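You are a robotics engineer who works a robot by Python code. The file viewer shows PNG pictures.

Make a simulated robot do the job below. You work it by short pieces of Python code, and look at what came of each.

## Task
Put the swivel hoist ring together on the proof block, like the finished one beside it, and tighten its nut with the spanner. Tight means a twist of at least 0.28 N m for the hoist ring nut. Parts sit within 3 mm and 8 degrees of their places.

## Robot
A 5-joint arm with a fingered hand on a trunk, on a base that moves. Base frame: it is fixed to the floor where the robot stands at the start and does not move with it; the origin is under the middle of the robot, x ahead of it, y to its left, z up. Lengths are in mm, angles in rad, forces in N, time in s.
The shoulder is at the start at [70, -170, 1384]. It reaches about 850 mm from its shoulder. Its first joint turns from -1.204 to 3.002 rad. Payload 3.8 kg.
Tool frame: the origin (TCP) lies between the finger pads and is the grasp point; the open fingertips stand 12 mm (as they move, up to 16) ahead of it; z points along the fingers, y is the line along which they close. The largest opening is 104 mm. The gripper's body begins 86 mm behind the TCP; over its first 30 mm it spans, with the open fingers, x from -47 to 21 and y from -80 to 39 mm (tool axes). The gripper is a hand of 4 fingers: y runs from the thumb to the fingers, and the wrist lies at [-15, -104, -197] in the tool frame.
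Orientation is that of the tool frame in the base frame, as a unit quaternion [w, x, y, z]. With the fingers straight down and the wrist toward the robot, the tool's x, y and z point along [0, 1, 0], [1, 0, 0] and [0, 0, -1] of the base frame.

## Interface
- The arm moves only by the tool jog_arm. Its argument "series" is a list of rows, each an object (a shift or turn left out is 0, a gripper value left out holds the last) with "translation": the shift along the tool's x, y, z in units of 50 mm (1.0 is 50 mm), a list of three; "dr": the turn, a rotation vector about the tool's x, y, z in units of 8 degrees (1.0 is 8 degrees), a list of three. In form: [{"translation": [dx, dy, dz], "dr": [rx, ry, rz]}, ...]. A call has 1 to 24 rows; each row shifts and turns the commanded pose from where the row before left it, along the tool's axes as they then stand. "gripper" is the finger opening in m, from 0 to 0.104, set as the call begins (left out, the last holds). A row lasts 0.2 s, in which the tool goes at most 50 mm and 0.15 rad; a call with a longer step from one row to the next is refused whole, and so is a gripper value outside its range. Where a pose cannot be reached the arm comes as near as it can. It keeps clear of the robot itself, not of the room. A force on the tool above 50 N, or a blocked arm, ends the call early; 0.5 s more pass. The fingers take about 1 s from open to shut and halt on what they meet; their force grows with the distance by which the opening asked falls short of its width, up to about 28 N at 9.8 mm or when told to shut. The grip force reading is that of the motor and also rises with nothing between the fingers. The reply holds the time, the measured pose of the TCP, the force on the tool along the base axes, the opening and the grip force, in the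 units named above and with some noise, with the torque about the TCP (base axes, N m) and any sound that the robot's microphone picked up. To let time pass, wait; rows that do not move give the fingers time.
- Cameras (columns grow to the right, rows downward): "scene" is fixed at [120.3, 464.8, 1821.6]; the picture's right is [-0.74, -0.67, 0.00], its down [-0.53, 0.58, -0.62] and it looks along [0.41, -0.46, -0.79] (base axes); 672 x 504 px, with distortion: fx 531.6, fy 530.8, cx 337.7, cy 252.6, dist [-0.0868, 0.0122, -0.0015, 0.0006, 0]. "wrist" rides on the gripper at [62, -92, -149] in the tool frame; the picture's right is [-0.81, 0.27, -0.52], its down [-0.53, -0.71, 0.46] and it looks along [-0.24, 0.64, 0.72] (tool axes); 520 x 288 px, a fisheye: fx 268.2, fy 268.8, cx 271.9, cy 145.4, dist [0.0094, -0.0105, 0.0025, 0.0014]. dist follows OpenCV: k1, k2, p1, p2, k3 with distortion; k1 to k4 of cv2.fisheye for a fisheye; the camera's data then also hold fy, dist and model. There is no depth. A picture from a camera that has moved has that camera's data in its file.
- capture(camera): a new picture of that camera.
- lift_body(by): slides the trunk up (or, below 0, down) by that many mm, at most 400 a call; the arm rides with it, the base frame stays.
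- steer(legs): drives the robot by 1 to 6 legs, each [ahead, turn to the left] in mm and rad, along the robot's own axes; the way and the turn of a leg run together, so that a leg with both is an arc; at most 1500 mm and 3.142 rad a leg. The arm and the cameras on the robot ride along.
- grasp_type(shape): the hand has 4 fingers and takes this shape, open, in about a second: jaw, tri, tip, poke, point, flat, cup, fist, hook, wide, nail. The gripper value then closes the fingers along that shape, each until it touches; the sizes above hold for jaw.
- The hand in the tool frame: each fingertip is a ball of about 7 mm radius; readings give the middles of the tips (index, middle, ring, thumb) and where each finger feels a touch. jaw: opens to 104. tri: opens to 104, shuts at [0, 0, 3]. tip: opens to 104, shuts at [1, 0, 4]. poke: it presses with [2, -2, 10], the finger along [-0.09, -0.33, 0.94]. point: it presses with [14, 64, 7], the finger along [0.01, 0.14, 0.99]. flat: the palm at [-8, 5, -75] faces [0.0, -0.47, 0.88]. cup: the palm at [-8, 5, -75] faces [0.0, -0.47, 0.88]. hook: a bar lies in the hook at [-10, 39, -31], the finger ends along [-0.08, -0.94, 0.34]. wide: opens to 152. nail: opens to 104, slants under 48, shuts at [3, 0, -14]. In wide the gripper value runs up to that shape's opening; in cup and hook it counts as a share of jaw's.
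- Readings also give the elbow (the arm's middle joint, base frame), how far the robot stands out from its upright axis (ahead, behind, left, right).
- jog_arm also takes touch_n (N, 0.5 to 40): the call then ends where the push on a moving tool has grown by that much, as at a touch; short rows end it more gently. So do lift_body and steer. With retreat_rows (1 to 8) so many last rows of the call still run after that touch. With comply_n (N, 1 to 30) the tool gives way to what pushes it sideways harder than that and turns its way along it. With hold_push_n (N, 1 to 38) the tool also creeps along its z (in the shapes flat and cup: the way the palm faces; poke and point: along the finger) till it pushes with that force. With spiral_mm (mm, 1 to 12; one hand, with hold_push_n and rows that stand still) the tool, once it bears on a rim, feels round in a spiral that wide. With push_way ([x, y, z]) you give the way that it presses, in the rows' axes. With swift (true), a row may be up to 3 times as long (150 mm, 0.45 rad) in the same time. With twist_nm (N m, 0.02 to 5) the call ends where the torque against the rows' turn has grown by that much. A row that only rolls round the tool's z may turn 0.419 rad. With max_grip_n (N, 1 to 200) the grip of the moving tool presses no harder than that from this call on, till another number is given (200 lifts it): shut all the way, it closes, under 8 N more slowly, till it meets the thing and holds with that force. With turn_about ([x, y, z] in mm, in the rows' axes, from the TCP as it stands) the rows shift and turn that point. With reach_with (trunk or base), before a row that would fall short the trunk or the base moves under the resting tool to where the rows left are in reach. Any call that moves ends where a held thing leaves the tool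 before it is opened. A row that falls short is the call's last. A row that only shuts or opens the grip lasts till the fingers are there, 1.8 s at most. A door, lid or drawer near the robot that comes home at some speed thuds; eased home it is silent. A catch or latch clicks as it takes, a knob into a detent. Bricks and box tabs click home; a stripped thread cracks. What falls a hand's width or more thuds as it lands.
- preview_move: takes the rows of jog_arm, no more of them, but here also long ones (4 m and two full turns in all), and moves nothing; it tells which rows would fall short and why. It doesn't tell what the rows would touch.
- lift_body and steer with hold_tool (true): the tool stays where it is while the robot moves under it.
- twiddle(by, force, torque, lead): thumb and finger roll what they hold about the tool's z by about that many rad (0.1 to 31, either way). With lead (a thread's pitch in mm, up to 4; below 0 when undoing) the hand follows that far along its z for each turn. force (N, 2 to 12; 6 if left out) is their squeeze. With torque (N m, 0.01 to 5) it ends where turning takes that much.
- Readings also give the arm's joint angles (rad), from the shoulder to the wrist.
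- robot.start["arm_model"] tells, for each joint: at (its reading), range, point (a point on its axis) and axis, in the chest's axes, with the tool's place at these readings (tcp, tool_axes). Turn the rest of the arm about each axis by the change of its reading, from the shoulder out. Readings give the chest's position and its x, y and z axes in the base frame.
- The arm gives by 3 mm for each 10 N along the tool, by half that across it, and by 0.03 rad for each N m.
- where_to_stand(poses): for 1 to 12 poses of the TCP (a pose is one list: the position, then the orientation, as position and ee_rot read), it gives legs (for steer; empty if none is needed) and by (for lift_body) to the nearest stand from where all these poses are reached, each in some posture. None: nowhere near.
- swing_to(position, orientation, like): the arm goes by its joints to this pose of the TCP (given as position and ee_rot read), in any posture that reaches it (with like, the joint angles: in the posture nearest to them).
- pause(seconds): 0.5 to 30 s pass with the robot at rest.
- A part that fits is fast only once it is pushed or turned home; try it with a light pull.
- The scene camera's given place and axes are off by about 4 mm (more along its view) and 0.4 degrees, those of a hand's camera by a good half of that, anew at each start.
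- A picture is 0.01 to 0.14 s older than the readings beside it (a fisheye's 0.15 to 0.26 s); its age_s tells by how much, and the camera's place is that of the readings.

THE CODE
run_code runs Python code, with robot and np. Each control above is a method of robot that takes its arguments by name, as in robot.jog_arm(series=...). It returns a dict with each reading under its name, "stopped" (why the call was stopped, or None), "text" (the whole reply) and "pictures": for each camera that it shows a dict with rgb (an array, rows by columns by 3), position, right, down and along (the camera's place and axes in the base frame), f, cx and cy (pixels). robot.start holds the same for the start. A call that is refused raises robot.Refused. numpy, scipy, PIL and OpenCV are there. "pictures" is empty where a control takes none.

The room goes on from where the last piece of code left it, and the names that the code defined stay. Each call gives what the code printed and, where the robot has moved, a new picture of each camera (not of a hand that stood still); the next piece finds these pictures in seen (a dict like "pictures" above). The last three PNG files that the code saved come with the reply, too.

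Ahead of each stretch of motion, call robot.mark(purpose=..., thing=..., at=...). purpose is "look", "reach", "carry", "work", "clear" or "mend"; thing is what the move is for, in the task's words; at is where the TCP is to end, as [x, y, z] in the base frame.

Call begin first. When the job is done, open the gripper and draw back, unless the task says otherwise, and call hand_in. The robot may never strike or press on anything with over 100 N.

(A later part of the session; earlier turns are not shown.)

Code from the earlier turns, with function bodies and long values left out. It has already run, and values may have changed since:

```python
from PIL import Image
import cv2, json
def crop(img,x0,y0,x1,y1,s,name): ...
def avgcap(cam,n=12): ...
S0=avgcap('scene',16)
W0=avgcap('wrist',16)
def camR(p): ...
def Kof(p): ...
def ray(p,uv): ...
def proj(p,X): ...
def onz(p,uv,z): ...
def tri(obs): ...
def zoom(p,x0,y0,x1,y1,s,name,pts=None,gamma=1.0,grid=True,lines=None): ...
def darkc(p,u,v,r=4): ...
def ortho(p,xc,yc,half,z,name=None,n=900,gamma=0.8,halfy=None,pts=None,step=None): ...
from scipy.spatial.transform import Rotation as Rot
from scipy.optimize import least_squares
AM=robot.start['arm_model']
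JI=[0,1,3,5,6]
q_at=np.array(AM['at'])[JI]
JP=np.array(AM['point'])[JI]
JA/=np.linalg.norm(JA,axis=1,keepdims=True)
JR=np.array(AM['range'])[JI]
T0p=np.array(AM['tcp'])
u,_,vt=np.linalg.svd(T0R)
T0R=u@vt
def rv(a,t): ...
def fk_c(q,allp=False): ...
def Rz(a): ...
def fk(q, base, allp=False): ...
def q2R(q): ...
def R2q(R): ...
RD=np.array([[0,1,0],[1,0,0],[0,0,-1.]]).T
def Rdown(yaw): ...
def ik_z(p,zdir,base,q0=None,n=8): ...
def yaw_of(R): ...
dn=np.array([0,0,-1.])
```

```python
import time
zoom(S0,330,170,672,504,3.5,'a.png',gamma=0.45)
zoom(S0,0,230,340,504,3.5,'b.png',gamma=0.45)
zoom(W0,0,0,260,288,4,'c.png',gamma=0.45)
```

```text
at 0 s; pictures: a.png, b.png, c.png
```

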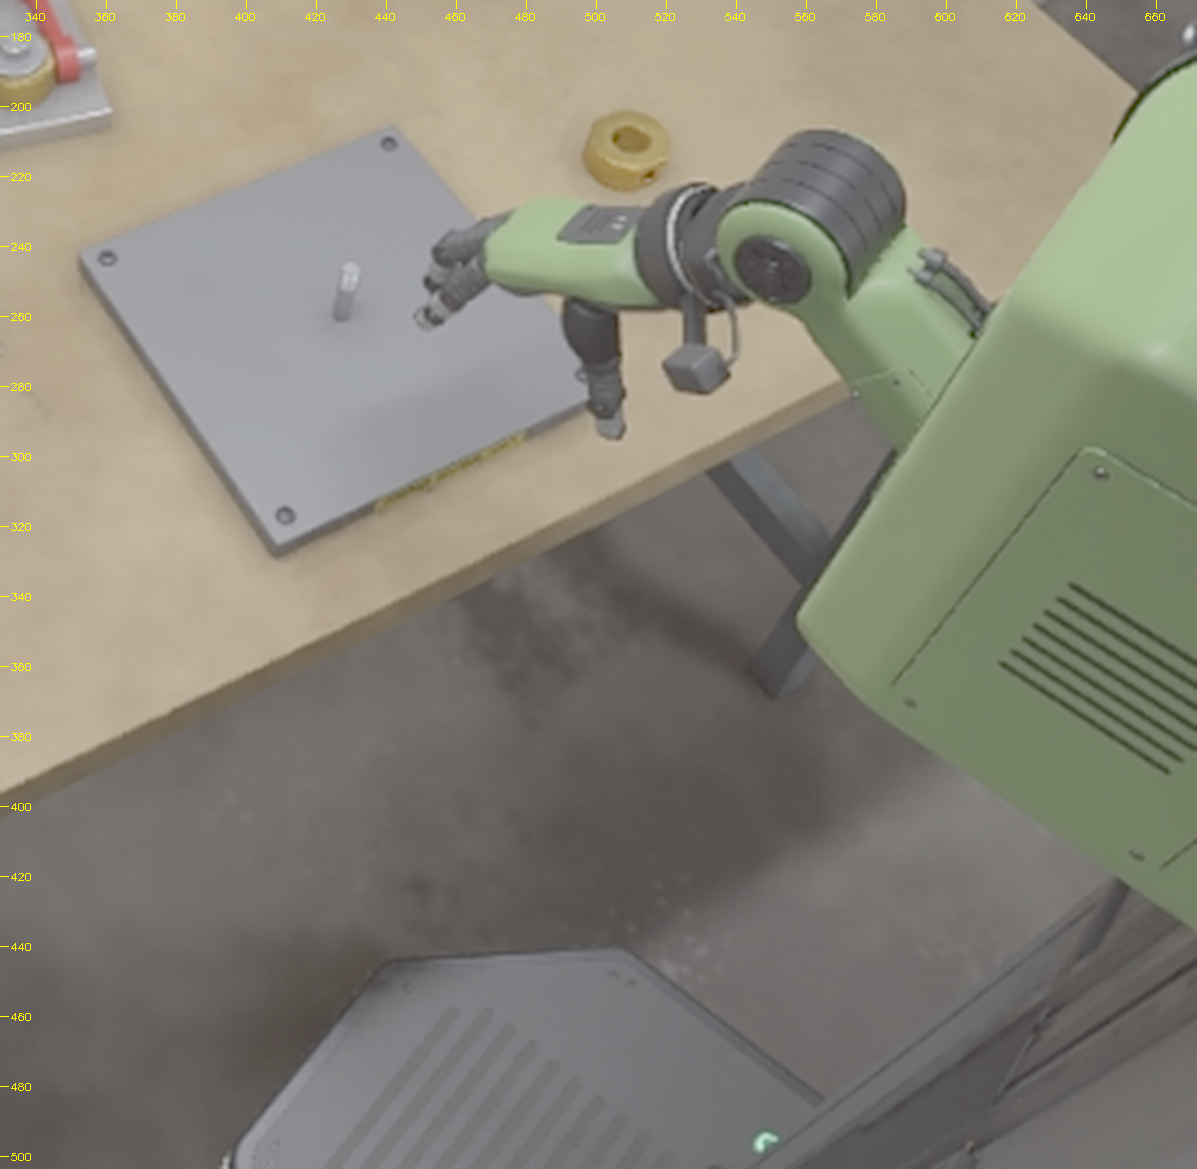

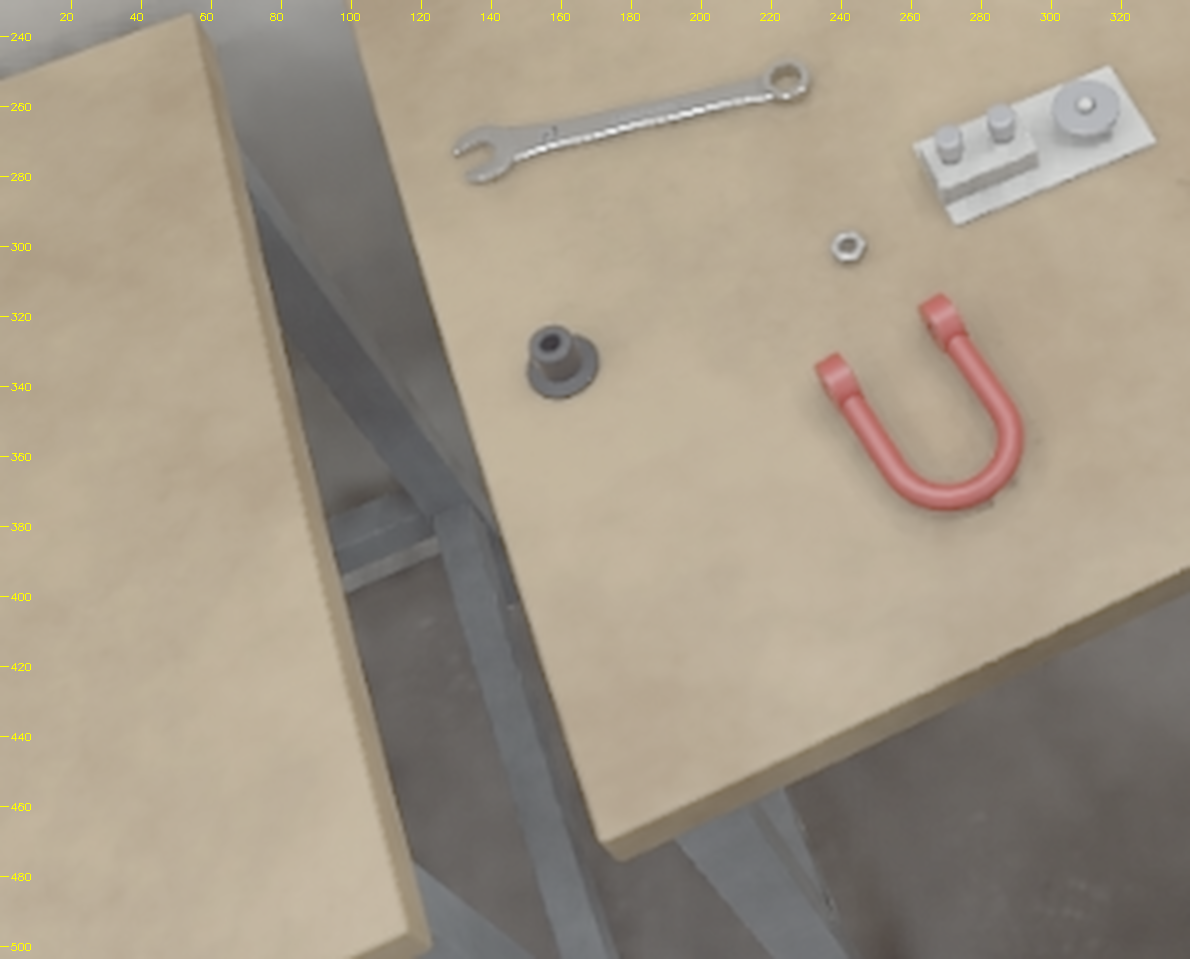

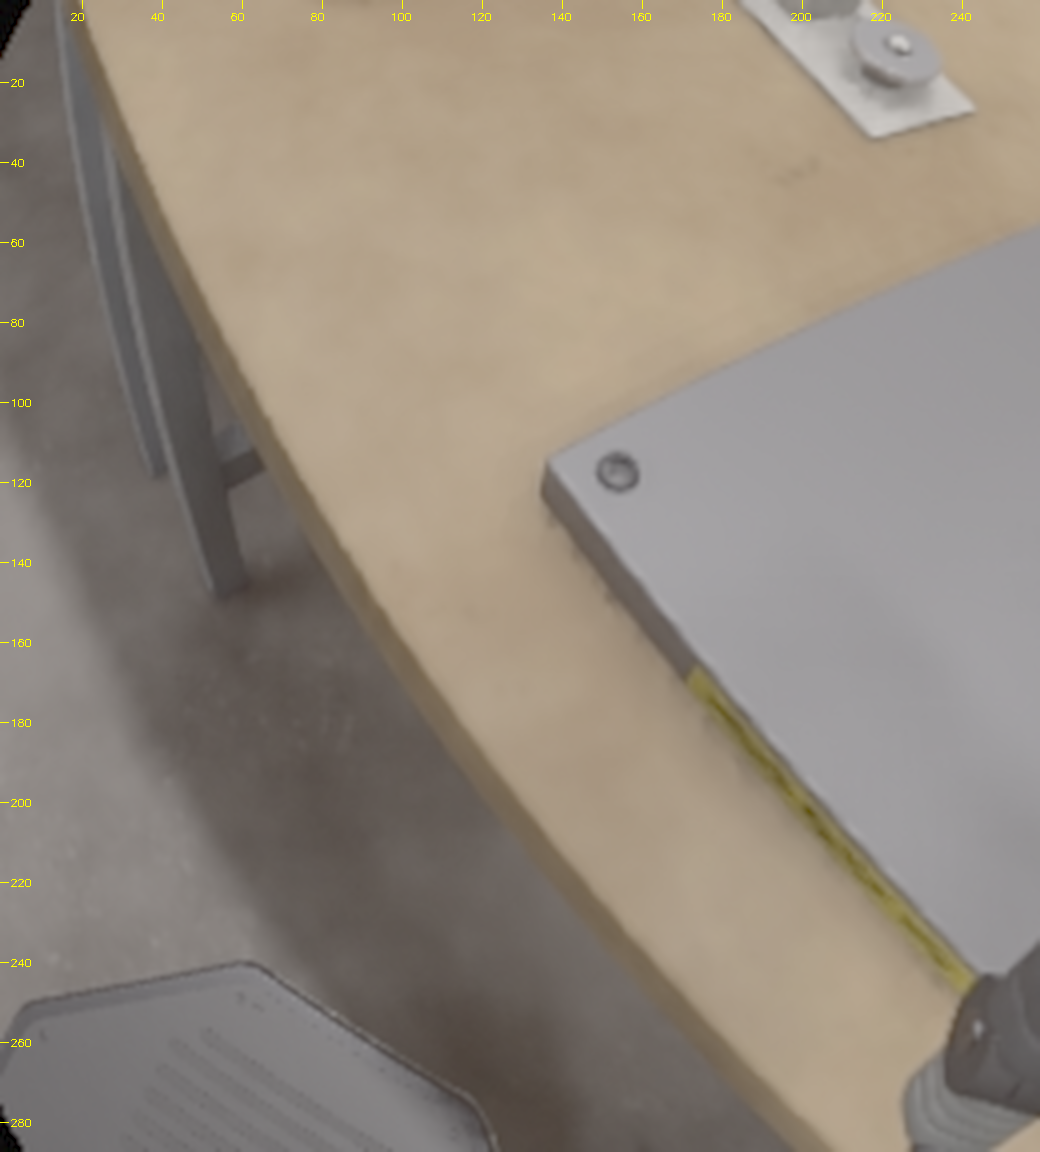

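```python
print('base corners',tri([(S0,(396,497)),(W0,(62,240))]),tri([(S0,(440,444)),(W0,(118,275))]))
for z in (200,250,300): print(z,onz(S0,[(396,497),(440,444),(508,441)],z).round(0).tolist())
print('legs',onz(S0,[(551,368)],0),onz(W0,[(52,149),(60,146)],0))
print('table corners',onz(S0,[(171,469),(96,218),(512,79)],877))
# chest lower front-left corner: assume x=+100..130,y=+110..150
o=np.array(S0['position'])
for uv in [(558,347),(578,370),(614,260),(586,298),(590,420)]:
    d=ray(S0,uv)[0]
    print(uv,[ (o+d*(z-o[2])/d[2]).round(0).tolist() for z in (1000,1050,1100,1150,1200,1400,1450)])
```

```text
base corners (array([243.04, 100.52, 284.78]), [6.501712791840222, 6.501712791840214]) (array([242.7 , -94.23, 298.07]), [9.803137339524817, 9.803137339524842])
200 [[243.0, 80.0, 200.0], [240.0, -132.0, 200.0], [88.0, -278.0, 200.0]]
250 [[239.0, 91.0, 250.0], [237.0, -113.0, 250.0], [89.0, -256.0, 250.0]]
300 [[235.0, 103.0, 300.0], [233.0, -95.0, 300.0], [90.0, -233.0, 300.0]]
legs [[ 108.36 -718.63    0.  ]] [[538.12 432.1    0.  ]
 [572.03 410.38   0.  ]]
table corners [[ 508.71  469.56  877.  ]
 [1120.84  234.78  877.  ]
 [ 676.06 -948.79  877.  ]]
(558, 347) [[125.0, -113.0, 1000.0], [125.0, -78.0, 1050.0], [125.0, -43.0, 1100.0], [125.0, -8.0, 1150.0], [124.0, 27.0, 1200.0], [123.0, 168.0, 1400.0], [123.0, 203.0, 1450.0]]
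(578, 370) [[78.0, -97.0, 1000.0], [80.0, -63.0, 1050.0], [83.0, -28.0, 1100.0], [85.0, 6.0, 1150.0], [88.0, 40.0, 1200.0], [98.0, 177.0, 1400.0], [101.0, 211.0, 1450.0]]
(614, 260) [[133.0, -364.0, 1000.0], [133.0, -314.0, 1050.0], [132.0, -263.0, 1100.0], [131.0, -213.0, 1150.0], [130.0, -162.0, 1200.0], [127.0, 39.0, 1400.0], [126.0, 90.0, 1450.0]]
(586, 298) [[135.0, -242.0, 1000.0], [134.0, -199.0, 1050.0], [133.0, -156.0, 1100.0], [132.0, -113.0, 1150.0], [131.0, -70.0, 1200.0], [128.0, 102.0, 1400.0], [127.0, 145.0, 1450.0]]
(590, 420) [[21.0, -29.0, 1000.0], [27.0, 1.0, 1050.0], [33.0, 31.0, 1100.0], [39.0, 61.0, 1150.0], [45.0, 91.0, 1200.0], [69.0, 211.0, 1400.0], [75.0, 241.0, 1450.0]]
at 0 s; pictures: none, as the robot has not moved
```

```python
def Ry(a): return rv(np.array([0,1.,0]),a)
def Rx(a): return rv(np.array([1.,0,0]),a)
D=np.radians
def Rtool(psi,beta=0,gam=0): return Rdown(D(psi))@Ry(D(beta))@Rx(D(gam))   # beta>0: fingers lean to the tool's +x (left)
def rotvec(R): return Rot.from_matrix(R).as_rotvec()
def margin(q): return float(min((q-JR[:,0]).min(),(JR[:,1]-q).min()))
def ik_full(p,R,xy,hz=None,hd=None,seeds=3,x0=None):
    # unknown: joints, heading, chest height
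    best=None; rng=np.random.default_rng(1)
    lo=np.r_[JR[:,0]+0.03,-2.5,1100]; hi=np.r_[JR[:,1]-0.03,2.5,1480]
    lo[2]=0.35
    az=np.arctan2(p[1]-xy[1],p[0]-xy[0])
    for k in range(seeds):
        s=np.array([0.2,0.1,1.6,-1.0,0,az+0.3,1380]) if k==0 else np.r_[rng.uniform([-.5,-.3,.6,-1.8,-2],[1,1.2,2.2,0.5,2]),az+rng.uniform(-.3,1.3),rng.uniform(1200,1470)]
        if x0 is not None and k==0: s=x0.copy()
        def f(x):
            P,Rr=fk(x[:5],(xy[0],xy[1],x[5],x[6]))
            return np.r_[P-p,200*rotvec(Rr@R.T),(x[6]-(hz or 1384))*(0.002 if hz is None else 1)]
        r=least_squares(f,np.clip(s,lo+1e-3,hi-1e-3),bounds=(lo,hi),x_scale=[1,1,1,1,1,1,300],max_nfev=60)
        if np.abs(r.fun[:6]).max()<0.3: return r.x
    return None
stud=np.array([448,-186,897.])
for xy in [(0,0),(100,60),(130,130)]:
    print('stand',xy)
    for beta in (0,25,-25,40,-40):
        ok=[]
        for psi in range(-120,61,10):
            x=ik_full(stud+[0,0,15],Rtool(psi,beta),xy,seeds=2)
            if x is not None: ok.append((psi,int(np.degrees(x[5])),int(x[6])))
        print(' beta',beta,ok)
```

```text
stand (0, 0)
 beta 0 [(-110, 32, 1475), (-100, 34, 1455), (-90, 34, 1432), (-80, 34, 1403), (-70, 35, 1392), (-60, 36, 1396), (-50, 35, 1384), (-40, 35, 1384), (-30, 35, 1382), (-20, 27, 1375), (-10, 9, 1384), (0, -11, 1384), (10, -23, 1345), (20, 33, 1427), (30, 35, 1438), (40, 34, 1420), (50, 37, 1435), (60, 40, 1439)]
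 beta 25 [(-100, 44, 1384), (-90, 47, 1384), (-80, 46, 1359), (-70, 42, 1326), (-60, 36, 1297), (-40, 13, 1306), (-30, 14, 1432), (-20, 22, 1396), (-10, 25, 1409), (0, 27, 1413), (10, 29, 1406), (20, 29, 1392), (30, 30, 1385), (40, 32, 1384), (50, 35, 1384), (60, 39, 1384)]
 beta -25 [(-70, 39, 1463), (-60, 41, 1441), (-50, 41, 1413), (-40, 42, 1394), (-30, 44, 1394), (-20, 45, 1384), (-10, 49, 1378), (0, 44, 1338), (10, 33, 1296), (20, 22, 1300), (30, 14, 1413), (40, 25, 1411), (50, 28, 1409), (60, 29, 1409)]
 beta 40 [(-50, -17, 1384), (-40, 7, 1384), (-30, 15, 1399), (-20, 19, 1398), (-10, 21, 1384), (0, 24, 1384), (10, 27, 1384), (20, 31, 1384), (30, 35, 1384), (40, 40, 1384), (50, 46, 1380), (60, 48, 1365)]
 beta -40 [(-120, 19, 1469), (-60, 46, 1477), (-50, 49, 1458), (-40, 51, 1432), (-30, 52, 1401), (-20, 56, 1401), (-10, 59, 1383), (0, 56, 1338), (10, 48, 1287), (40, -2, 1384), (50, 15, 1384), (60, 20, 1383)]
stand (100, 60)
 beta 0 [(-110, 26, 1464), (-100, 27, 1438), (-90, 28, 1408), (-80, 31, 1407), (-70, 32, 1391), (-60, 35, 1383), (-50, 35, 1354), (-20, 5, 1342), (-10, -24, 1383), (0, -30, 1292), (10, 16, 1401), (20, 17, 1407), (30, 19, 1414), (40, 20, 1413), (50, 25, 1431), (60, 36, 1469)]
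 beta 25 [(-50, -38, 1460), (-40, -1, 1390), (-30, 5, 1384), (-20, 10, 1405), (-10, 13, 1409), (0, 14, 1403), (10, 17, 1406), (20, 20, 1409), (30, 21, 1401), (40, 23, 1398), (60, 73, 1477)]
 beta -25 [(-80, 31, 1478), (-70, 34, 1453), (-60, 35, 1424), (-50, 38, 1403), (-40, 42, 1394), (-30, 46, 1372), (20, -4, 1386), (30, 8, 1396), (40, 12, 1408), (50, 15, 1412), (60, 19, 1430)]
 beta 40 [(-70, -39, 1476), (-60, -21, 1384), (-50, -7, 1384), (-40, 0, 1395), (-30, 4, 1393), (-20, 7, 1384), (-10, 10, 1384), (0, 13, 1384), (10, 16, 1384), (20, 20, 1384), (30, 24, 1384), (40, 29, 1379), (50, 20, 1332), (60, 85, 1394)]
 beta -40 [(-60, 42, 1475), (-50, 46, 1448), (-40, 48, 1414), (-30, 53, 1393), (-20, 52, 1334), (20, -30, 1474), (30, -11, 1384), (40, 0, 1384), (50, 6, 1384), (60, 9, 1384)]
stand (130, 130)
 beta 0 [(-120, 14, 1461), (-110, 15, 1435), (-100, 16, 1406), (-90, 17, 1402), (-80, 19, 1394), (-70, 19, 1384), (-60, 22, 1376), (-50, 13, 1341), (-40, 5, 1333), (-30, -6, 1374), (-20, -35, 1384), (-10, -42, 1300), (0, 9, 1427), (10, 9, 1418), (20, 12, 1428), (30, 11, 1415), (40, 17, 1438), (50, 19, 1439)]
 beta 25 [(-60, -14, 1274), (-50, -9, 1419), (-40, -1, 1423), (-30, 1, 1396), (-20, 2, 1395), (-10, 4, 1397), (0, 8, 1409), (10, 10, 1407), (20, 11, 1398), (30, 13, 1390), (40, 45, 1471), (50, 62, 1466), (60, 78, 1429)]
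 beta -25 [(-90, 20, 1472), (-80, 22, 1448), (-70, 23, 1419), (-60, 25, 1405), (-50, 28, 1395), (-40, 32, 1383), (-30, 28, 1340), (10, -11, 1401), (20, 0, 1397), (30, 3, 1396), (40, 6, 1411), (50, 6, 1400), (60, 8, 1409)]
 beta 40 [(-70, -31, 1384), (-60, -15, 1384), (-50, -8, 1384), (-40, -2, 1413), (-30, -1, 1385), (-20, 1, 1384), (-10, 4, 1387), (0, 7, 1384), (10, 11, 1384), (20, 16, 1384), (30, 22, 1383), (40, 14, 1339), (50, 9, 1303)]
 beta -40 [(-70, 30, 1468), (-60, 33, 1441), (-50, 35, 1408), (-40, 39, 1394), (-30, 45, 1370), (20, -21, 1384), (30, -7, 1384), (40, -2, 1383), (50, 0, 1384), (60, 1, 1384)]
at 0 s; pictures: none, as the robot has not moved
```

```python
objs={'bush':(740,318,897),'nut':(677,151,882),'washer':(639,-14,893),'body':(389,-438,890),'bailbow':(507,203,885),'spanner':(855,180,880)}
for xy in [(60,40),(130,90)]:
    print('stand',xy)
    for nm,p in objs.items():
        for beta in ((0,) if nm!='spanner' else (0,20,35)):
            ok=[]
            for psi in range(-120,81,10):
                x=ik_full(np.array(p,float),Rtool(psi,beta),xy,seeds=2)
                if x is not None: ok.append((psi,int(np.degrees(x[5])),int(x[6])))
            print(' ',nm,beta,ok)
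```

```text
stand (60, 40)
  bush 0 [(-100, 83, 1241), (-90, 83, 1294), (-80, 83, 1339), (-70, 84, 1377), (-60, 81, 1383), (-50, 79, 1384), (-40, 78, 1384), (-30, 76, 1383), (-20, 74, 1383), (-10, 72, 1383), (0, 68, 1383), (10, 62, 1383), (20, 53, 1383), (30, 41, 1383), (40, 23, 1313), (50, 106, 1441), (60, 108, 1438), (70, 103, 1407), (80, 111, 1393)]
  nut 0 [(-120, 54, 1384), (-110, 56, 1384), (-100, 58, 1384), (-90, 60, 1384), (-80, 62, 1384), (-70, 62, 1384), (-60, 63, 1384), (-50, 63, 1384), (-40, 63, 1384), (-30, 62, 1384), (-20, 60, 1384), (-10, 58, 1384), (0, 53, 1383), (10, 44, 1384), (20, 31, 1384), (30, 14, 1384), (40, 2, 1298), (50, 78, 1428), (60, 79, 1426), (70, 76, 1401), (80, 81, 1415)]
  washer 0 [(-120, 40, 1428), (-110, 43, 1427), (-100, 45, 1419), (-90, 46, 1405), (-80, 47, 1386), (-70, 47, 1384), (-60, 48, 1386), (-50, 47, 1386), (-40, 46, 1384), (-30, 45, 1384), (-20, 42, 1384), (-10, 36, 1384), (0, 25, 1384), (10, 10, 1384), (20, -6, 1383), (30, 58, 1442), (40, 58, 1432), (50, 58, 1424), (60, 58, 1412), (70, 59, 1409), (80, 59, 1396)]
  body 0 [(-120, -1, 1388), (-110, -1, 1386), (-100, -2, 1384), (-90, -2, 1384), (-80, -4, 1384), (-70, -7, 1384), (-60, -13, 1384), (-50, -24, 1384), (-40, -40, 1384), (-30, -57, 1383), (-20, 8, 1439), (-10, 8, 1435), (0, 8, 1422), (10, 8, 1414), (20, 9, 1404), (30, 11, 1401), (40, 14, 1398), (50, 15, 1389), (60, 37, 1412), (70, 0, 1306)]
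  bailbow 0 [(-120, 53, 1472), (-110, 59, 1479), (-90, 68, 1476), (-80, 71, 1468), (-70, 74, 1455), (-60, 76, 1437), (-50, 78, 1414), (-40, 78, 1390), (-30, 80, 1394), (-20, 81, 1391), (-10, 82, 1384), (0, 85, 1383), (10, 84, 1363), (20, 74, 1339), (30, 64, 1358), (40, 36, 1384), (50, 18, 1372), (60, 76, 1431), (70, 77, 1412), (80, 78, 1412)]
  spanner 0 [(-80, 82, 1176), (-70, 78, 1251), (-60, 76, 1301), (-50, 74, 1338), (-40, 71, 1360), (-30, 68, 1372), (-20, 64, 1376), (-10, 59, 1379), (0, 51, 1374), (10, 39, 1335), (20, 23, 1203), (40, 98, 1325), (50, 94, 1303), (60, 91, 1272), (70, 87, 1231), (80, 83, 1172)]
  spanner 20 [(-110, 86, 1156), (-100, 81, 1249), (-90, 79, 1307), (-80, 78, 1349), (-70, 75, 1369), (-60, 72, 1376), (-50, 68, 1379), (-40, 64, 1375), (-30, 58, 1378), (-20, 49, 1379), (-10, 31, 1318), (20, 93, 1323), (30, 90, 1285), (40, 86, 1235), (50, 82, 1164)]
  spanner 35 [(-120, 89, 1157), (-110, 86, 1254), (-100, 85, 1316), (-90, 83, 1355), (-80, 80, 1366), (-70, 76, 1364), (-60, 73, 1353), (-50, 69, 1346), (-40, 62, 1336), (-30, 51, 1343), (-20, 27, 1319), (0, 89, 1370), (10, 88, 1330), (20, 86, 1280), (30, 83, 1215), (40, 78, 1113)]
stand (130, 90)
  bush 0 [(-120, 62, 1326), (-110, 67, 1372), (-100, 68, 1383), (-90, 70, 1384), (-80, 71, 1384), (-70, 72, 1384), (-60, 73, 1384), (-50, 73, 1384), (-40, 73, 1384), (-30, 72, 1384), (-20, 71, 1384), (-10, 69, 1384), (0, 66, 1383), (10, 61, 1384), (20, 52, 1383), (30, 40, 1384), (40, 24, 1383), (50, 13, 1262), (60, 89, 1435), (70, 91, 1438), (80, 91, 1424)]
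  nut 0 [(-120, 47, 1435), (-110, 51, 1438), (-100, 54, 1436), (-90, 57, 1428), (-80, 58, 1415), (-70, 59, 1396), (-60, 60, 1385), (-50, 61, 1388), (-40, 61, 1387), (-30, 61, 1384), (-20, 60, 1384), (-10, 58, 1384), (0, 54, 1383), (10, 44, 1384), (20, 27, 1384), (30, 9, 1383), (40, 3, 1262), (50, 69, 1437), (60, 69, 1428), (70, 71, 1426), (80, 71, 1416)]
  washer 0 [(-120, 36, 1465), (-110, 39, 1457), (-100, 41, 1444), (-90, 43, 1426), (-80, 43, 1403), (-70, 44, 1388), (-60, 44, 1391), (-50, 45, 1392), (-40, 44, 1384), (-30, 43, 1384), (-20, 41, 1383), (-10, 34, 1383), (0, 17, 1384), (10, -2, 1384), (20, -14, 1346), (30, 47, 1423), (40, 47, 1421), (50, 49, 1425), (60, 51, 1428), (70, 53, 1424), (80, 55, 1422)]
  body 0 [(-120, -10, 1386), (-110, -10, 1384), (-100, -11, 1384), (-90, -13, 1384), (-80, -15, 1384), (-70, -21, 1384), (-60, -31, 1384), (-50, -46, 1384), (-40, -63, 1383), (-30, -67, 1185), (-20, 0, 1433), (-10, 0, 1417), (0, 0, 1412), (10, 1, 1407), (20, 3, 1404), (30, 6, 1400), (40, 7, 1388), (50, 24, 1406), (60, -6, 1310), (70, -11, 1275)]
  bailbow 0 [(-70, 77, 1467), (-60, 80, 1446), (-50, 83, 1420), (-40, 85, 1397), (-30, 90, 1397), (-20, 95, 1384), (-10, 95, 1341), (40, 45, 1387), (50, 23, 1290), (60, 67, 1388), (70, 71, 1415), (80, 74, 1414)]
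  spanner 0 [(-110, 67, 1263), (-100, 67, 1310), (-90, 68, 1351), (-80, 68, 1379), (-70, 66, 1383), (-60, 64, 1383), (-50, 63, 1384), (-40, 61, 1383), (-30, 59, 1384), (-20, 56, 1383), (-10, 51, 1383), (0, 44, 1383), (10, 33, 1383), (20, 17, 1364), (30, 94, 1440), (40, 93, 1432), (50, 94, 1420), (60, 91, 1393), (70, 93, 1369), (80, 88, 1336)]
  spanner 20 [(-120, 71, 1327), (-110, 72, 1372), (-100, 70, 1383), (-90, 68, 1383), (-80, 67, 1384), (-70, 66, 1384), (-60, 64, 1384), (-50, 62, 1383), (-40, 59, 1383), (-30, 53, 1384), (-20, 43, 1383), (-10, 26, 1383), (0, 0, 1296), (10, 87, 1447), (20, 84, 1413), (30, 84, 1388), (40, 88, 1366), (50, 88, 1328), (60, 86, 1285), (70, 83, 1235), (80, 80, 1173)]
  spanner 35 [(-120, 73, 1298), (-110, 77, 1383), (-100, 75, 1384), (-90, 74, 1384), (-80, 73, 1384), (-70, 72, 1384), (-60, 71, 1380), (-50, 68, 1362), (-40, 61, 1342), (-30, 50, 1348), (-20, 18, 1370), (-10, 70, 1440), (0, 74, 1430), (10, 77, 1407), (20, 80, 1383), (30, 80, 1341), (40, 81, 1295), (50, 80, 1237), (60, 78, 1162)]
at 0 s; pictures: none, as the robot has not moved
```

```python
def circ(c,r,axis=(0,0,1),n=48):
    a=np.array(axis,float);a/=np.linalg.norm(a); e1=np.cross(a,[0.3,0.5,0.81]);e1/=np.linalg.norm(e1);e2=np.cross(a,e1)
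    t=np.linspace(0,2*np.pi,n+1); return np.array(c)+r*(np.outer(np.cos(t),e1)+np.outer(np.sin(t),e2))
def show(p,curves,name,s=None,pad=12,gamma=0.7,box=None,side=True):
    L=[proj(p,c) for c in curves]; A=np.vstack(L)
    x0,y0=A.min(0)-pad; x1,y1=A.max(0)+pad
    if box is not None: x0,y0,x1,y1=box
    H,W=p['rgb'].shape[:2]; x0=max(0,x0);y0=max(0,y0);x1=min(W,x1);y1=min(H,y1)
    s=s or int(max(2,min(20,700/max(x1-x0,y1-y0))))
    zoom(p,x0,y0,x1,y1,s,'_t1.png',gamma=gamma,lines=L)
    if side:
        zoom(p,x0,y0,x1,y1,s,'_t2.png',gamma=gamma)
        Image.fromarray(np.hstack([np.array(Image.open('_t1.png')),np.array(Image.open('_t2.png'))])).save(name)
        import os; os.remove('_t1.png'); os.remove('_t2.png')
    else:
        import os; os.replace('_t1.png',name)
b=np.array([741,317.8,877.])
show(S0,[circ(b+[0,0,3],21),circ(b+[0,0,29],11.5),circ(b+[0,0,29],5.7),circ(b+[0,0,3],11.5)],'a.png',pad=6)
c=np.array([389,-438,877.])
show(S0,[circ(c,27),circ(c+[0,0,24],27),circ(c+[0,0,24],12.3)],'b.png',pad=6)
show(S0,[circ(stud,5),circ(stud+[0,0,48],5)],'c.png',pad=6)
```

```text
at 0 s; pictures: a.png, b.png, c.png
```

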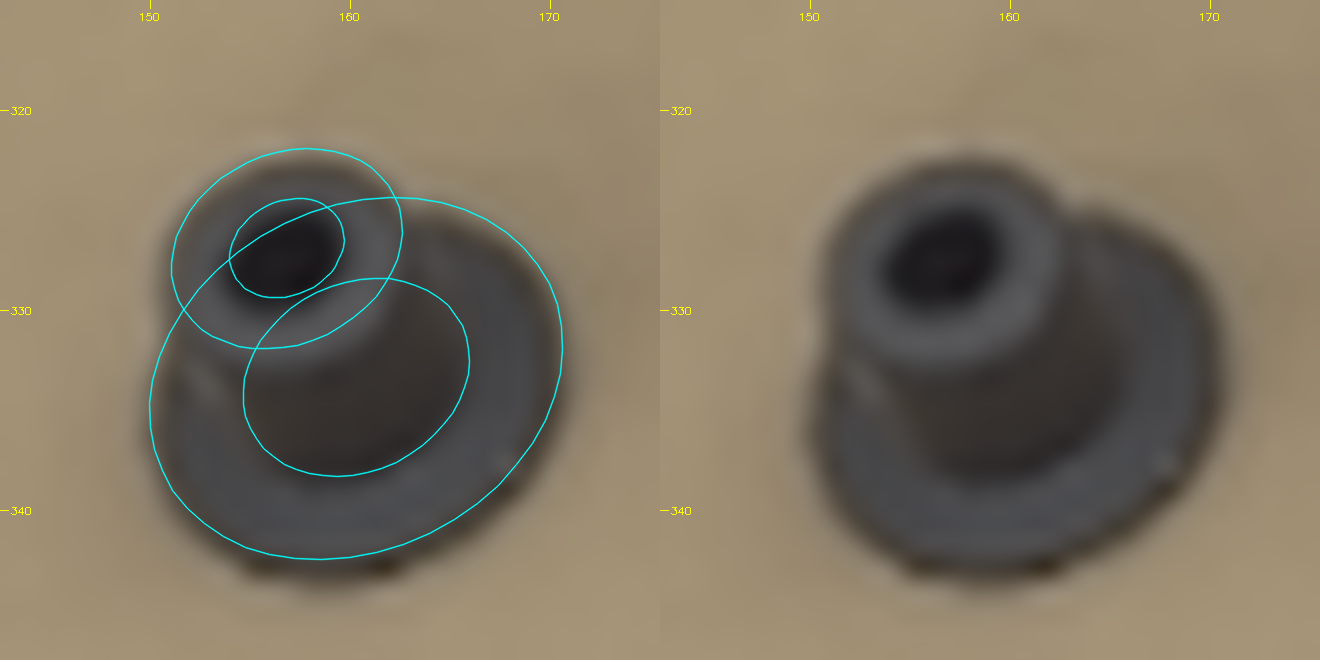

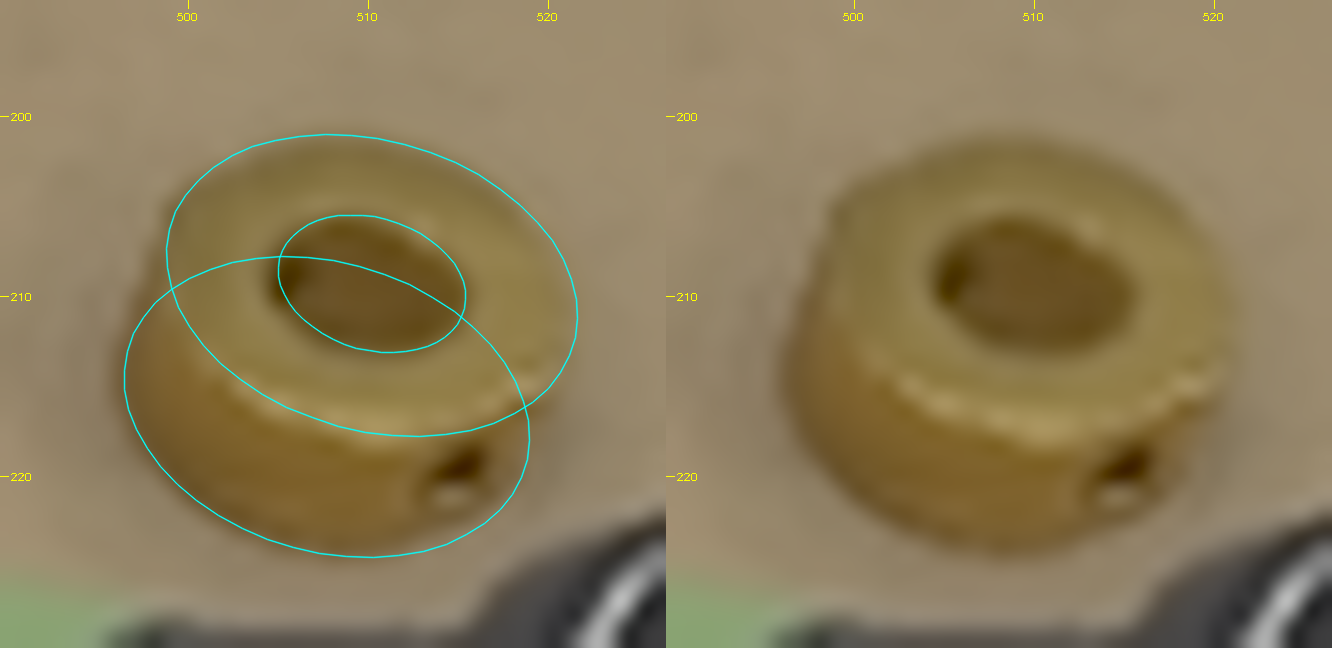

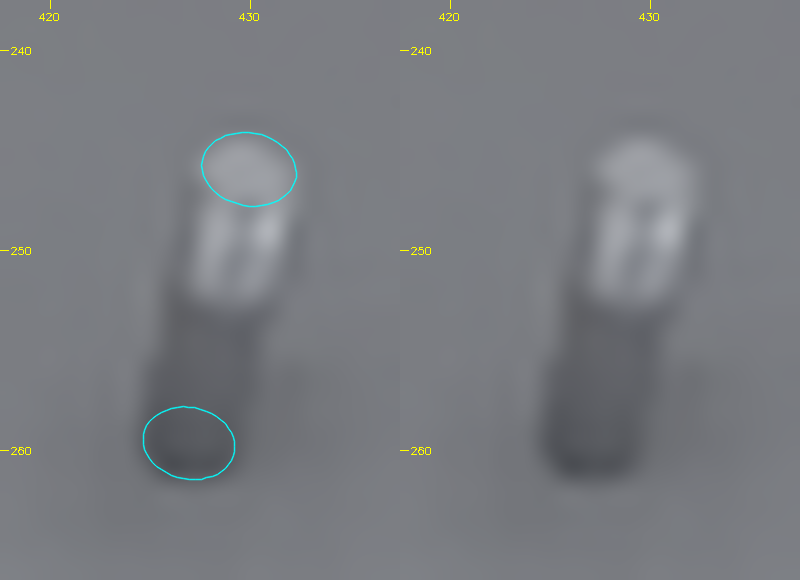

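```python
ST={'r':robot.start}; LOG=[]; VIEWS={}
def upd(r,pr=True):
    ST['r']=r; LOG.append({k:v for k,v in r.items() if k!='pictures'})
    if pr:
        R=q2R(r['ee_rot'])
        print('t',r['clock'],'P',np.array(r['position']),'yaw %.1f'%yaw_of(R),'z',R[:,2].round(3),'F',np.array(r['force']),'T',np.array(r['ft_torque']),'w',r['grip_width'],'gf',r['gripper_force'],'stop',r['stopped'])
        print('   q',np.array(r['joint angles'])[JI],'chest',np.array(r['chest position']),'hd %.1f'%np.degrees(base_now()[2]),'tips',r['fingertips'])
        known=('clock','position','ee_rot','force:','ft_torque','grip_width','gripper_force','shape','fingertips:','joint angles','elbow','trunk travel','robot x','stands out','chest ')
        for l in r['text'].split('\n'):
            if not l.startswith(known): print('   >>',l)
    return r
def base_now():
    r=ST['r']; c=r['chest position']; a=r['chest axes'][0]
    return np.array([c[0],c[1],np.arctan2(a[1],a[0]),c[2]])
def q_now(): return np.array(ST['r']['joint angles'])[JI]
def pose_now(): return np.array(ST['r']['position'],float),q2R(ST['r']['ee_rot'])
def look(name,n=10,cams=('wrist','scene')):
    out={}
    for cam in cams:
        acc=None;ps=[];Rs=[];tp=[];tq=[]
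        for i in range(n):
            r=robot.capture(camera=cam); p=r['pictures'][cam]; a=p['rgb'].astype(np.float32)
            acc=a if acc is None else acc+a; ps.append(p['position']); Rs.append(camR(p))
            if 'position' in r: tp.append(r['position']); tq.append(q2R(r['ee_rot']))
        q=dict(p); q['f32']=acc/n; q['rgb']=np.clip(acc/n+.5,0,255).astype(np.uint8)
        q['position']=np.mean(ps,0); u,_,vt=np.linalg.svd(np.mean(Rs,0)); Rm=u@vt; q['right'],q['down'],q['along']=Rm
        if tp:
            q['tcp']=np.mean(tp,0); u,_,vt=np.linalg.svd(np.mean(tq,0)); q['tR']=u@vt; q['tcp_sd']=np.std(tp,0)
        q['tips']=r.get('fingertips'); out[cam]=q
    VIEWS[name]=out
    return out
v=look('start',12); print(v['wrist'].get('tcp'),v['wrist'].get('tcp_sd'),v['wrist']['position'])
robot.mark(purpose='reach',thing='bushing',at=[741,318,897])
upd(robot.grasp_type(shape='tri'))
upd(robot.steer(legs=[[138,D(45)]]));
```

```text
None None [ 237.1  -95.6 1130.6]
t 0.9 P [ 328.1 -160.3  981. ] yaw -0.3 z [-0.   -0.01 -1.  ] F [-0.2  0.2  0.2] T [ 0.02 -0.02  0.02] w 102.0 gf 0.0 stop None
   q [-0.4   0.02  2.51 -1.46  0.02] chest [   0.8   -0.9 1383.9] hd 0.0 tips [[9.3, 57.8, 2.7], [-9.7, 58.4, 4.0], [-24.9, -6.8, -50.4], [0.0, -59.4, 1.9]]
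t 3.5 P [471.9 161.7 981.5] yaw 43.6 z [ 0.01 -0.01 -1.  ] F [0.1 0.5 0. ] T [ 0.03  0.   -0.01] w 102.0 gf 0.1 stop None
   q [-0.4   0.02  2.51 -1.46  0.02] chest [ 126.    50.8 1383.5] hd 44.0 tips [[9.3, 57.8, 2.7], [-9.7, 58.4, 4.0], [-25.7, -7.6, -54.8], [0.4, -59.7, 1.5]]
at 3 s; pictures: scene, wrist
```

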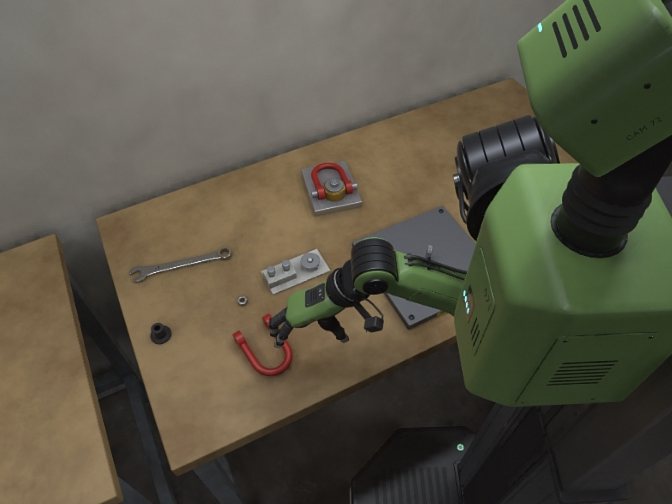

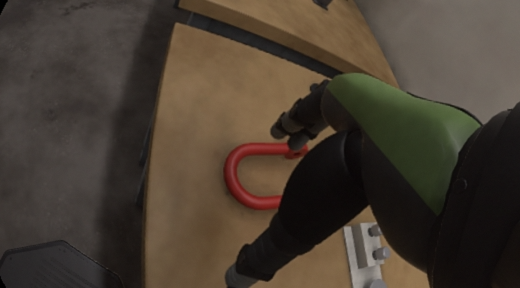

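```python
def ik5(p,zdir,base,q0,w=300):
    def f(q):
        P,R=fk(q,base); return np.r_[P-p,w*(R[:,2]-zdir)]
    r=least_squares(f,np.clip(q0,JR[:,0]+1e-4,JR[:,1]-1e-4),bounds=(JR[:,0],JR[:,1]))
    return r.x,float(np.abs(r.fun).max())
def rows_from(poses,P0,R0):
    rows=[]
    for P,R in poses:
        rows.append({'translation':[float(x) for x in R0.T@(P-P0)/50],'dr':[float(x) for x in rotvec(R0.T@R)/D(8)]}); P0,R0=P,R
    return rows
def ease(n):
    # trapezoid-like smooth profile
    t=(np.arange(n)+.5)/n; v=np.minimum(1,np.minimum(t,1-t)*3.2+0.12); s=np.cumsum(v); return s/s[-1]
def spline_pts(W,r=40):
    # polyline with rounded corners, densely sampled
    W=[np.array(w,float) for w in W]; out=[W[0]]
    for i in range(1,len(W)-1):
        a,b,c=W[i-1:i+2]; l1=np.linalg.norm(b-a); l2=np.linalg.norm(c-b); d1=min(r,l1*.5); d2=min(r,l2*.5)
        p0=b+(a-b)/l1*d1; p2=b+(c-b)/l2*d2
        for t in np.linspace(0,1,12): out.append((1-t)**2*p0+2*t*(1-t)*b+t*t*p2)
    out.append(W[-1]); A=np.array(out); s=np.r_[0,np.cumsum(np.linalg.norm(np.diff(A,axis=0),axis=1))]
    return A,s
def plan_z(W,zdir=dn,step=40,n=None,r=40,verbose=True,start=None):
    # path through waypoints W with the fingers along zdir at the end; the yaw follows the arm
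    P0,R0=start or pose_now(); b=base_now(); q=q_now()
    Pm,Rm=fk(q,b); off=P0-Pm
    A,s=spline_pts([P0]+list(W),r); L=s[-1]
    n=n or max(2,int(np.ceil(L/step*1.35)))
    while True:
        poses=[];q=q_now();err=0;qs=[]
        for f in ease(n):
            P=np.array([np.interp(f*L,s,A[:,k]) for k in range(3)])
            z=R0[:,2]*(1-f)+np.array(zdir)*f; z/=np.linalg.norm(z)
            q,e=ik5(P-off,z,b,q); err=max(err,e); qs.append(q)
            R=fk(q,b)[1]; ax=np.cross(R[:,2],z); R=Rot.from_rotvec(ax).as_matrix()@R
            poses.append((P,R))
        rows=rows_from(poses,P0,R0)
        mt=max(np.linalg.norm(x['translation']) for x in rows)*50; mr=max(np.linalg.norm(x['dr']) for x in rows)*D(8)
        if (mt<=49 and mr<=0.14) or n>=24: break
        n+=1
    if verbose: print('rows',n,'max step %.1f mm %.3f rad'%(mt,mr),'ik err %.2f'%err,'end q',q,'yaw %.1f'%yaw_of(poses[-1][1]))
    return rows
BUSH=np.array([740.5,318,877.])
rows=plan_z([[690,290,981],BUSH+[0,0,68]])
print(robot.preview_move(series=rows)['text'])
```

```text
rows 11 max step 38.3 mm 0.036 rad ik err 0.00 end q [ 0.45  0.13  1.39 -1.21  0.2 ] yaw 31.4
every row is in reach
fingertips at the last pose, as now bent (base frame): [[786.0, 358.0, 941.0], [796.0, 343.0, 940.0], [748.0, 295.0, 1000.0], [690.0, 289.0, 943.0]]
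at 3 s; pictures: scene, wrist
```

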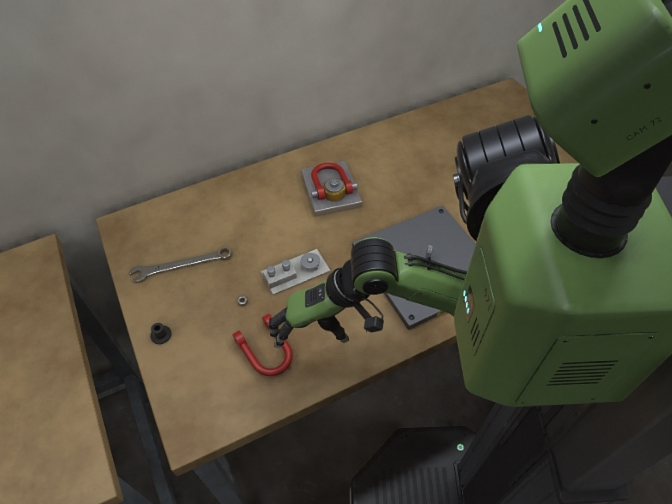

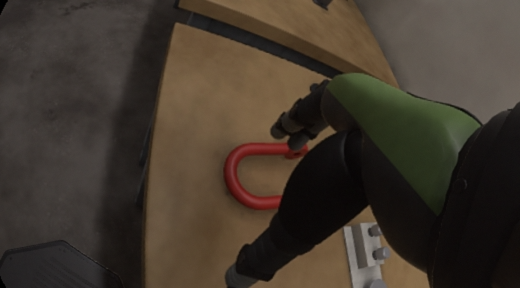

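```python
MP=np.array([62,-92,-149.]); 
def mount_from(p,r):
    R=q2R(r['ee_rot']); return R.T@(np.array(p['position'])-np.array(r['position'])),camR(p)@R
MP,MR=mount_from(robot.start['pictures']['wrist'],robot.start); print(MP,MR.round(4).tolist())
def tcp_of(p):
    R=camR(p).T@MR; return np.array(p['position'])-R@MP,R
v=look('s1',10); print(tcp_of(v['wrist'])[0], [robot.capture(camera='wrist')['pictures']['wrist']['position'] for i in range(4)])
upd(robot.jog_arm(series=rows,gripper=0.050))
v=look('bush_above',10)
p=v['wrist']; b=BUSH
show(p,[circ(b+[0,0,3],20.5),circ(b+[0,0,28],11.7),circ(b+[0,0,28],6),circ(b+[0,0,3],11.7)],'a.png',pad=25)
```

```text
[  62.91  -91.36 -150.24] [[-0.8114, 0.2748, -0.516], [-0.532, -0.7129, 0.4568], [-0.2423, 0.6452, 0.7246]]
[472.53 162.75 981.43] [array([ 361.8,  146.2, 1130.9]), array([ 361.8,  146.2, 1130.9]), array([ 361.8,  146.2, 1130.9]), array([ 361.8,  146.2, 1130.9])]
t 6.1 P [743.  320.  944.8] yaw 31.7 z [ 0.   -0.01 -1.  ] F [-0.3  1.   0. ] T [ 0.03 -0.03 -0.01] w 49.3 gf 0.1 stop None
   q [ 0.46  0.13  1.38 -1.21  0.19] chest [ 126.4   51.3 1383.5] hd 44.0 tips [[9.3, 32.4, 3.9], [-9.1, 31.3, 4.1], [-25.2, -6.6, -56.7], [0.3, -33.0, 2.8]]
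   >> joints allow a turn about the tool's z of: [0.0, 0.0]
at 6 s; pictures: scene, wrist, a.png
```

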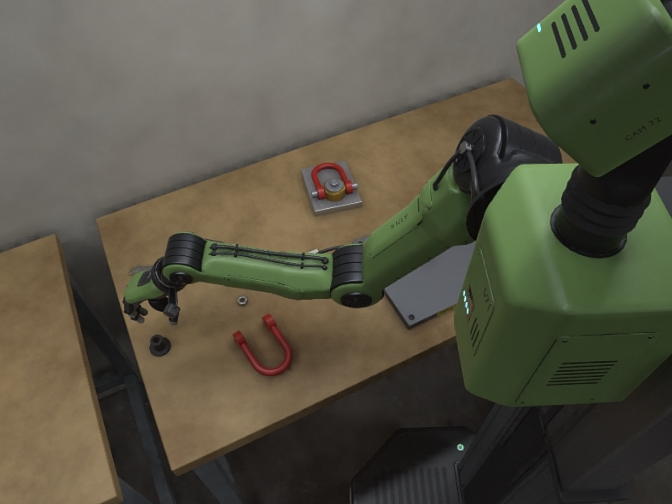

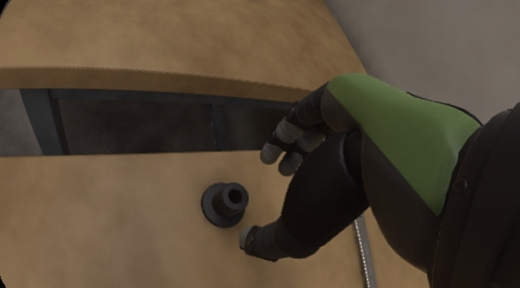

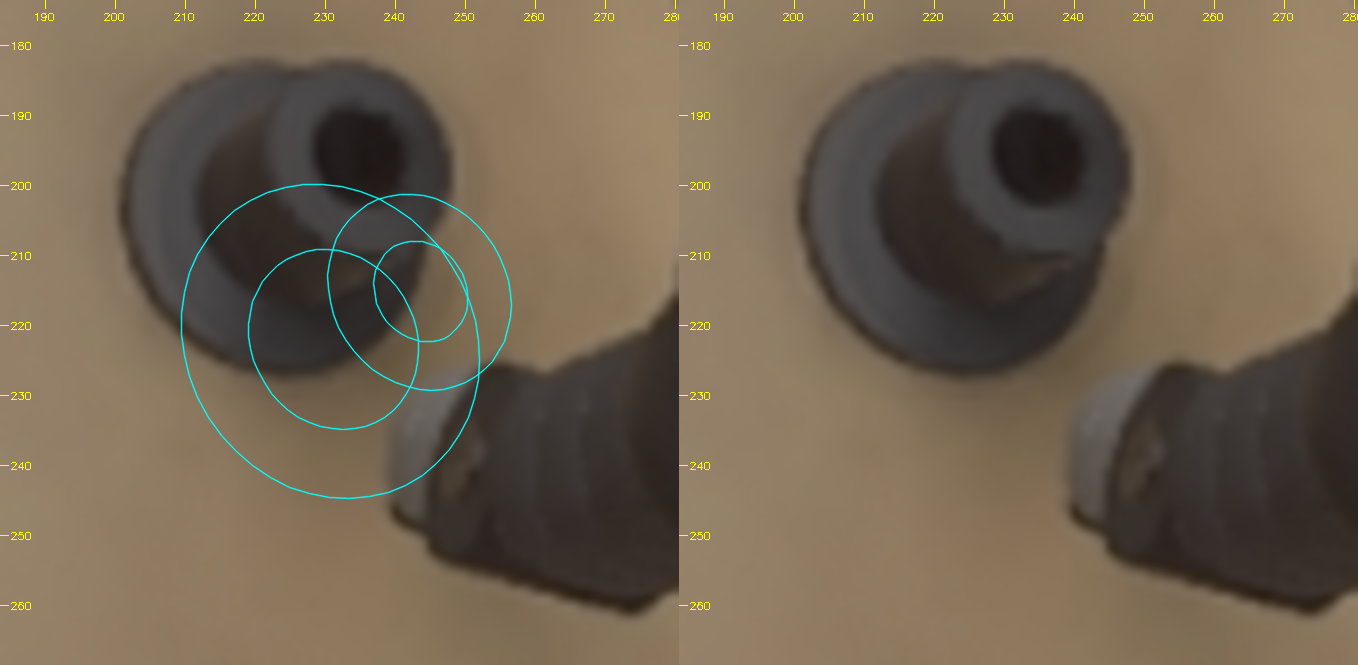

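```python
a=VIEWS['s1']['scene']['f32']; b=VIEWS['bush_above']['scene']['f32']; a0=S0['f32']
def cr(x): return cv2.resize(np.clip(x[230:400,100:340],0,255).astype(np.uint8),None,fx=3,fy=3,interpolation=cv2.INTER_CUBIC)
Image.fromarray(np.vstack([np.hstack([cr(a0),cr(a)]),np.hstack([cr(b),cr(np.abs(b-a0)*4)])])).save('a.png')
zoom(VIEWS['bush_above']['scene'],115,285,195,365,10,'b.png',gamma=0.7)
print(mount_from(VIEWS['bush_above']['wrist'],ST['r']))
print(ST['r']['text'])
```

```text
(array([  62.27,  -92.31, -149.5 ]), array([[-0.81,  0.27, -0.52],
       [-0.53, -0.71,  0.46],
       [-0.24,  0.64,  0.72]]))
clock: 6.1
position: [743.0, 320.0, 944.8]
ee_rot: [0.002, 0.487, 0.873, -0.002]
force: [-0.3, 1.0, 0.0]
ft_torque: [0.03, -0.03, -0.01]
grip_width: 49.3
gripper_force: 0.1
shape: tri
fingertips: [[9.3, 32.4, 3.9], [-9.1, 31.3, 4.1], [-25.2, -6.6, -56.7], [0.3, -33.0, 2.8]]
joint angles: [0.457, 0.133, 0.0, 1.382, 0.0, -1.21, 0.194]
elbow: [448.8, 67.1, 1092.8]
joints allow a turn about the tool's z of: [0.0, 0.0]
trunk travel left (down, up): [-836.0, 104.0]
robot x, y, heading: [127.4, 50.2, 0.767]
stands out: [695.0, 272.0, 309.0, 309.0]
chest position: [126.4, 51.3, 1383.5]
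chest axes: [[0.7197, 0.6943, -0.0001], [-0.6943, 0.7197, 0.0002], [0.0002, -0.0001, 1.0]]
at 6 s; pictures: a.png, b.png
```

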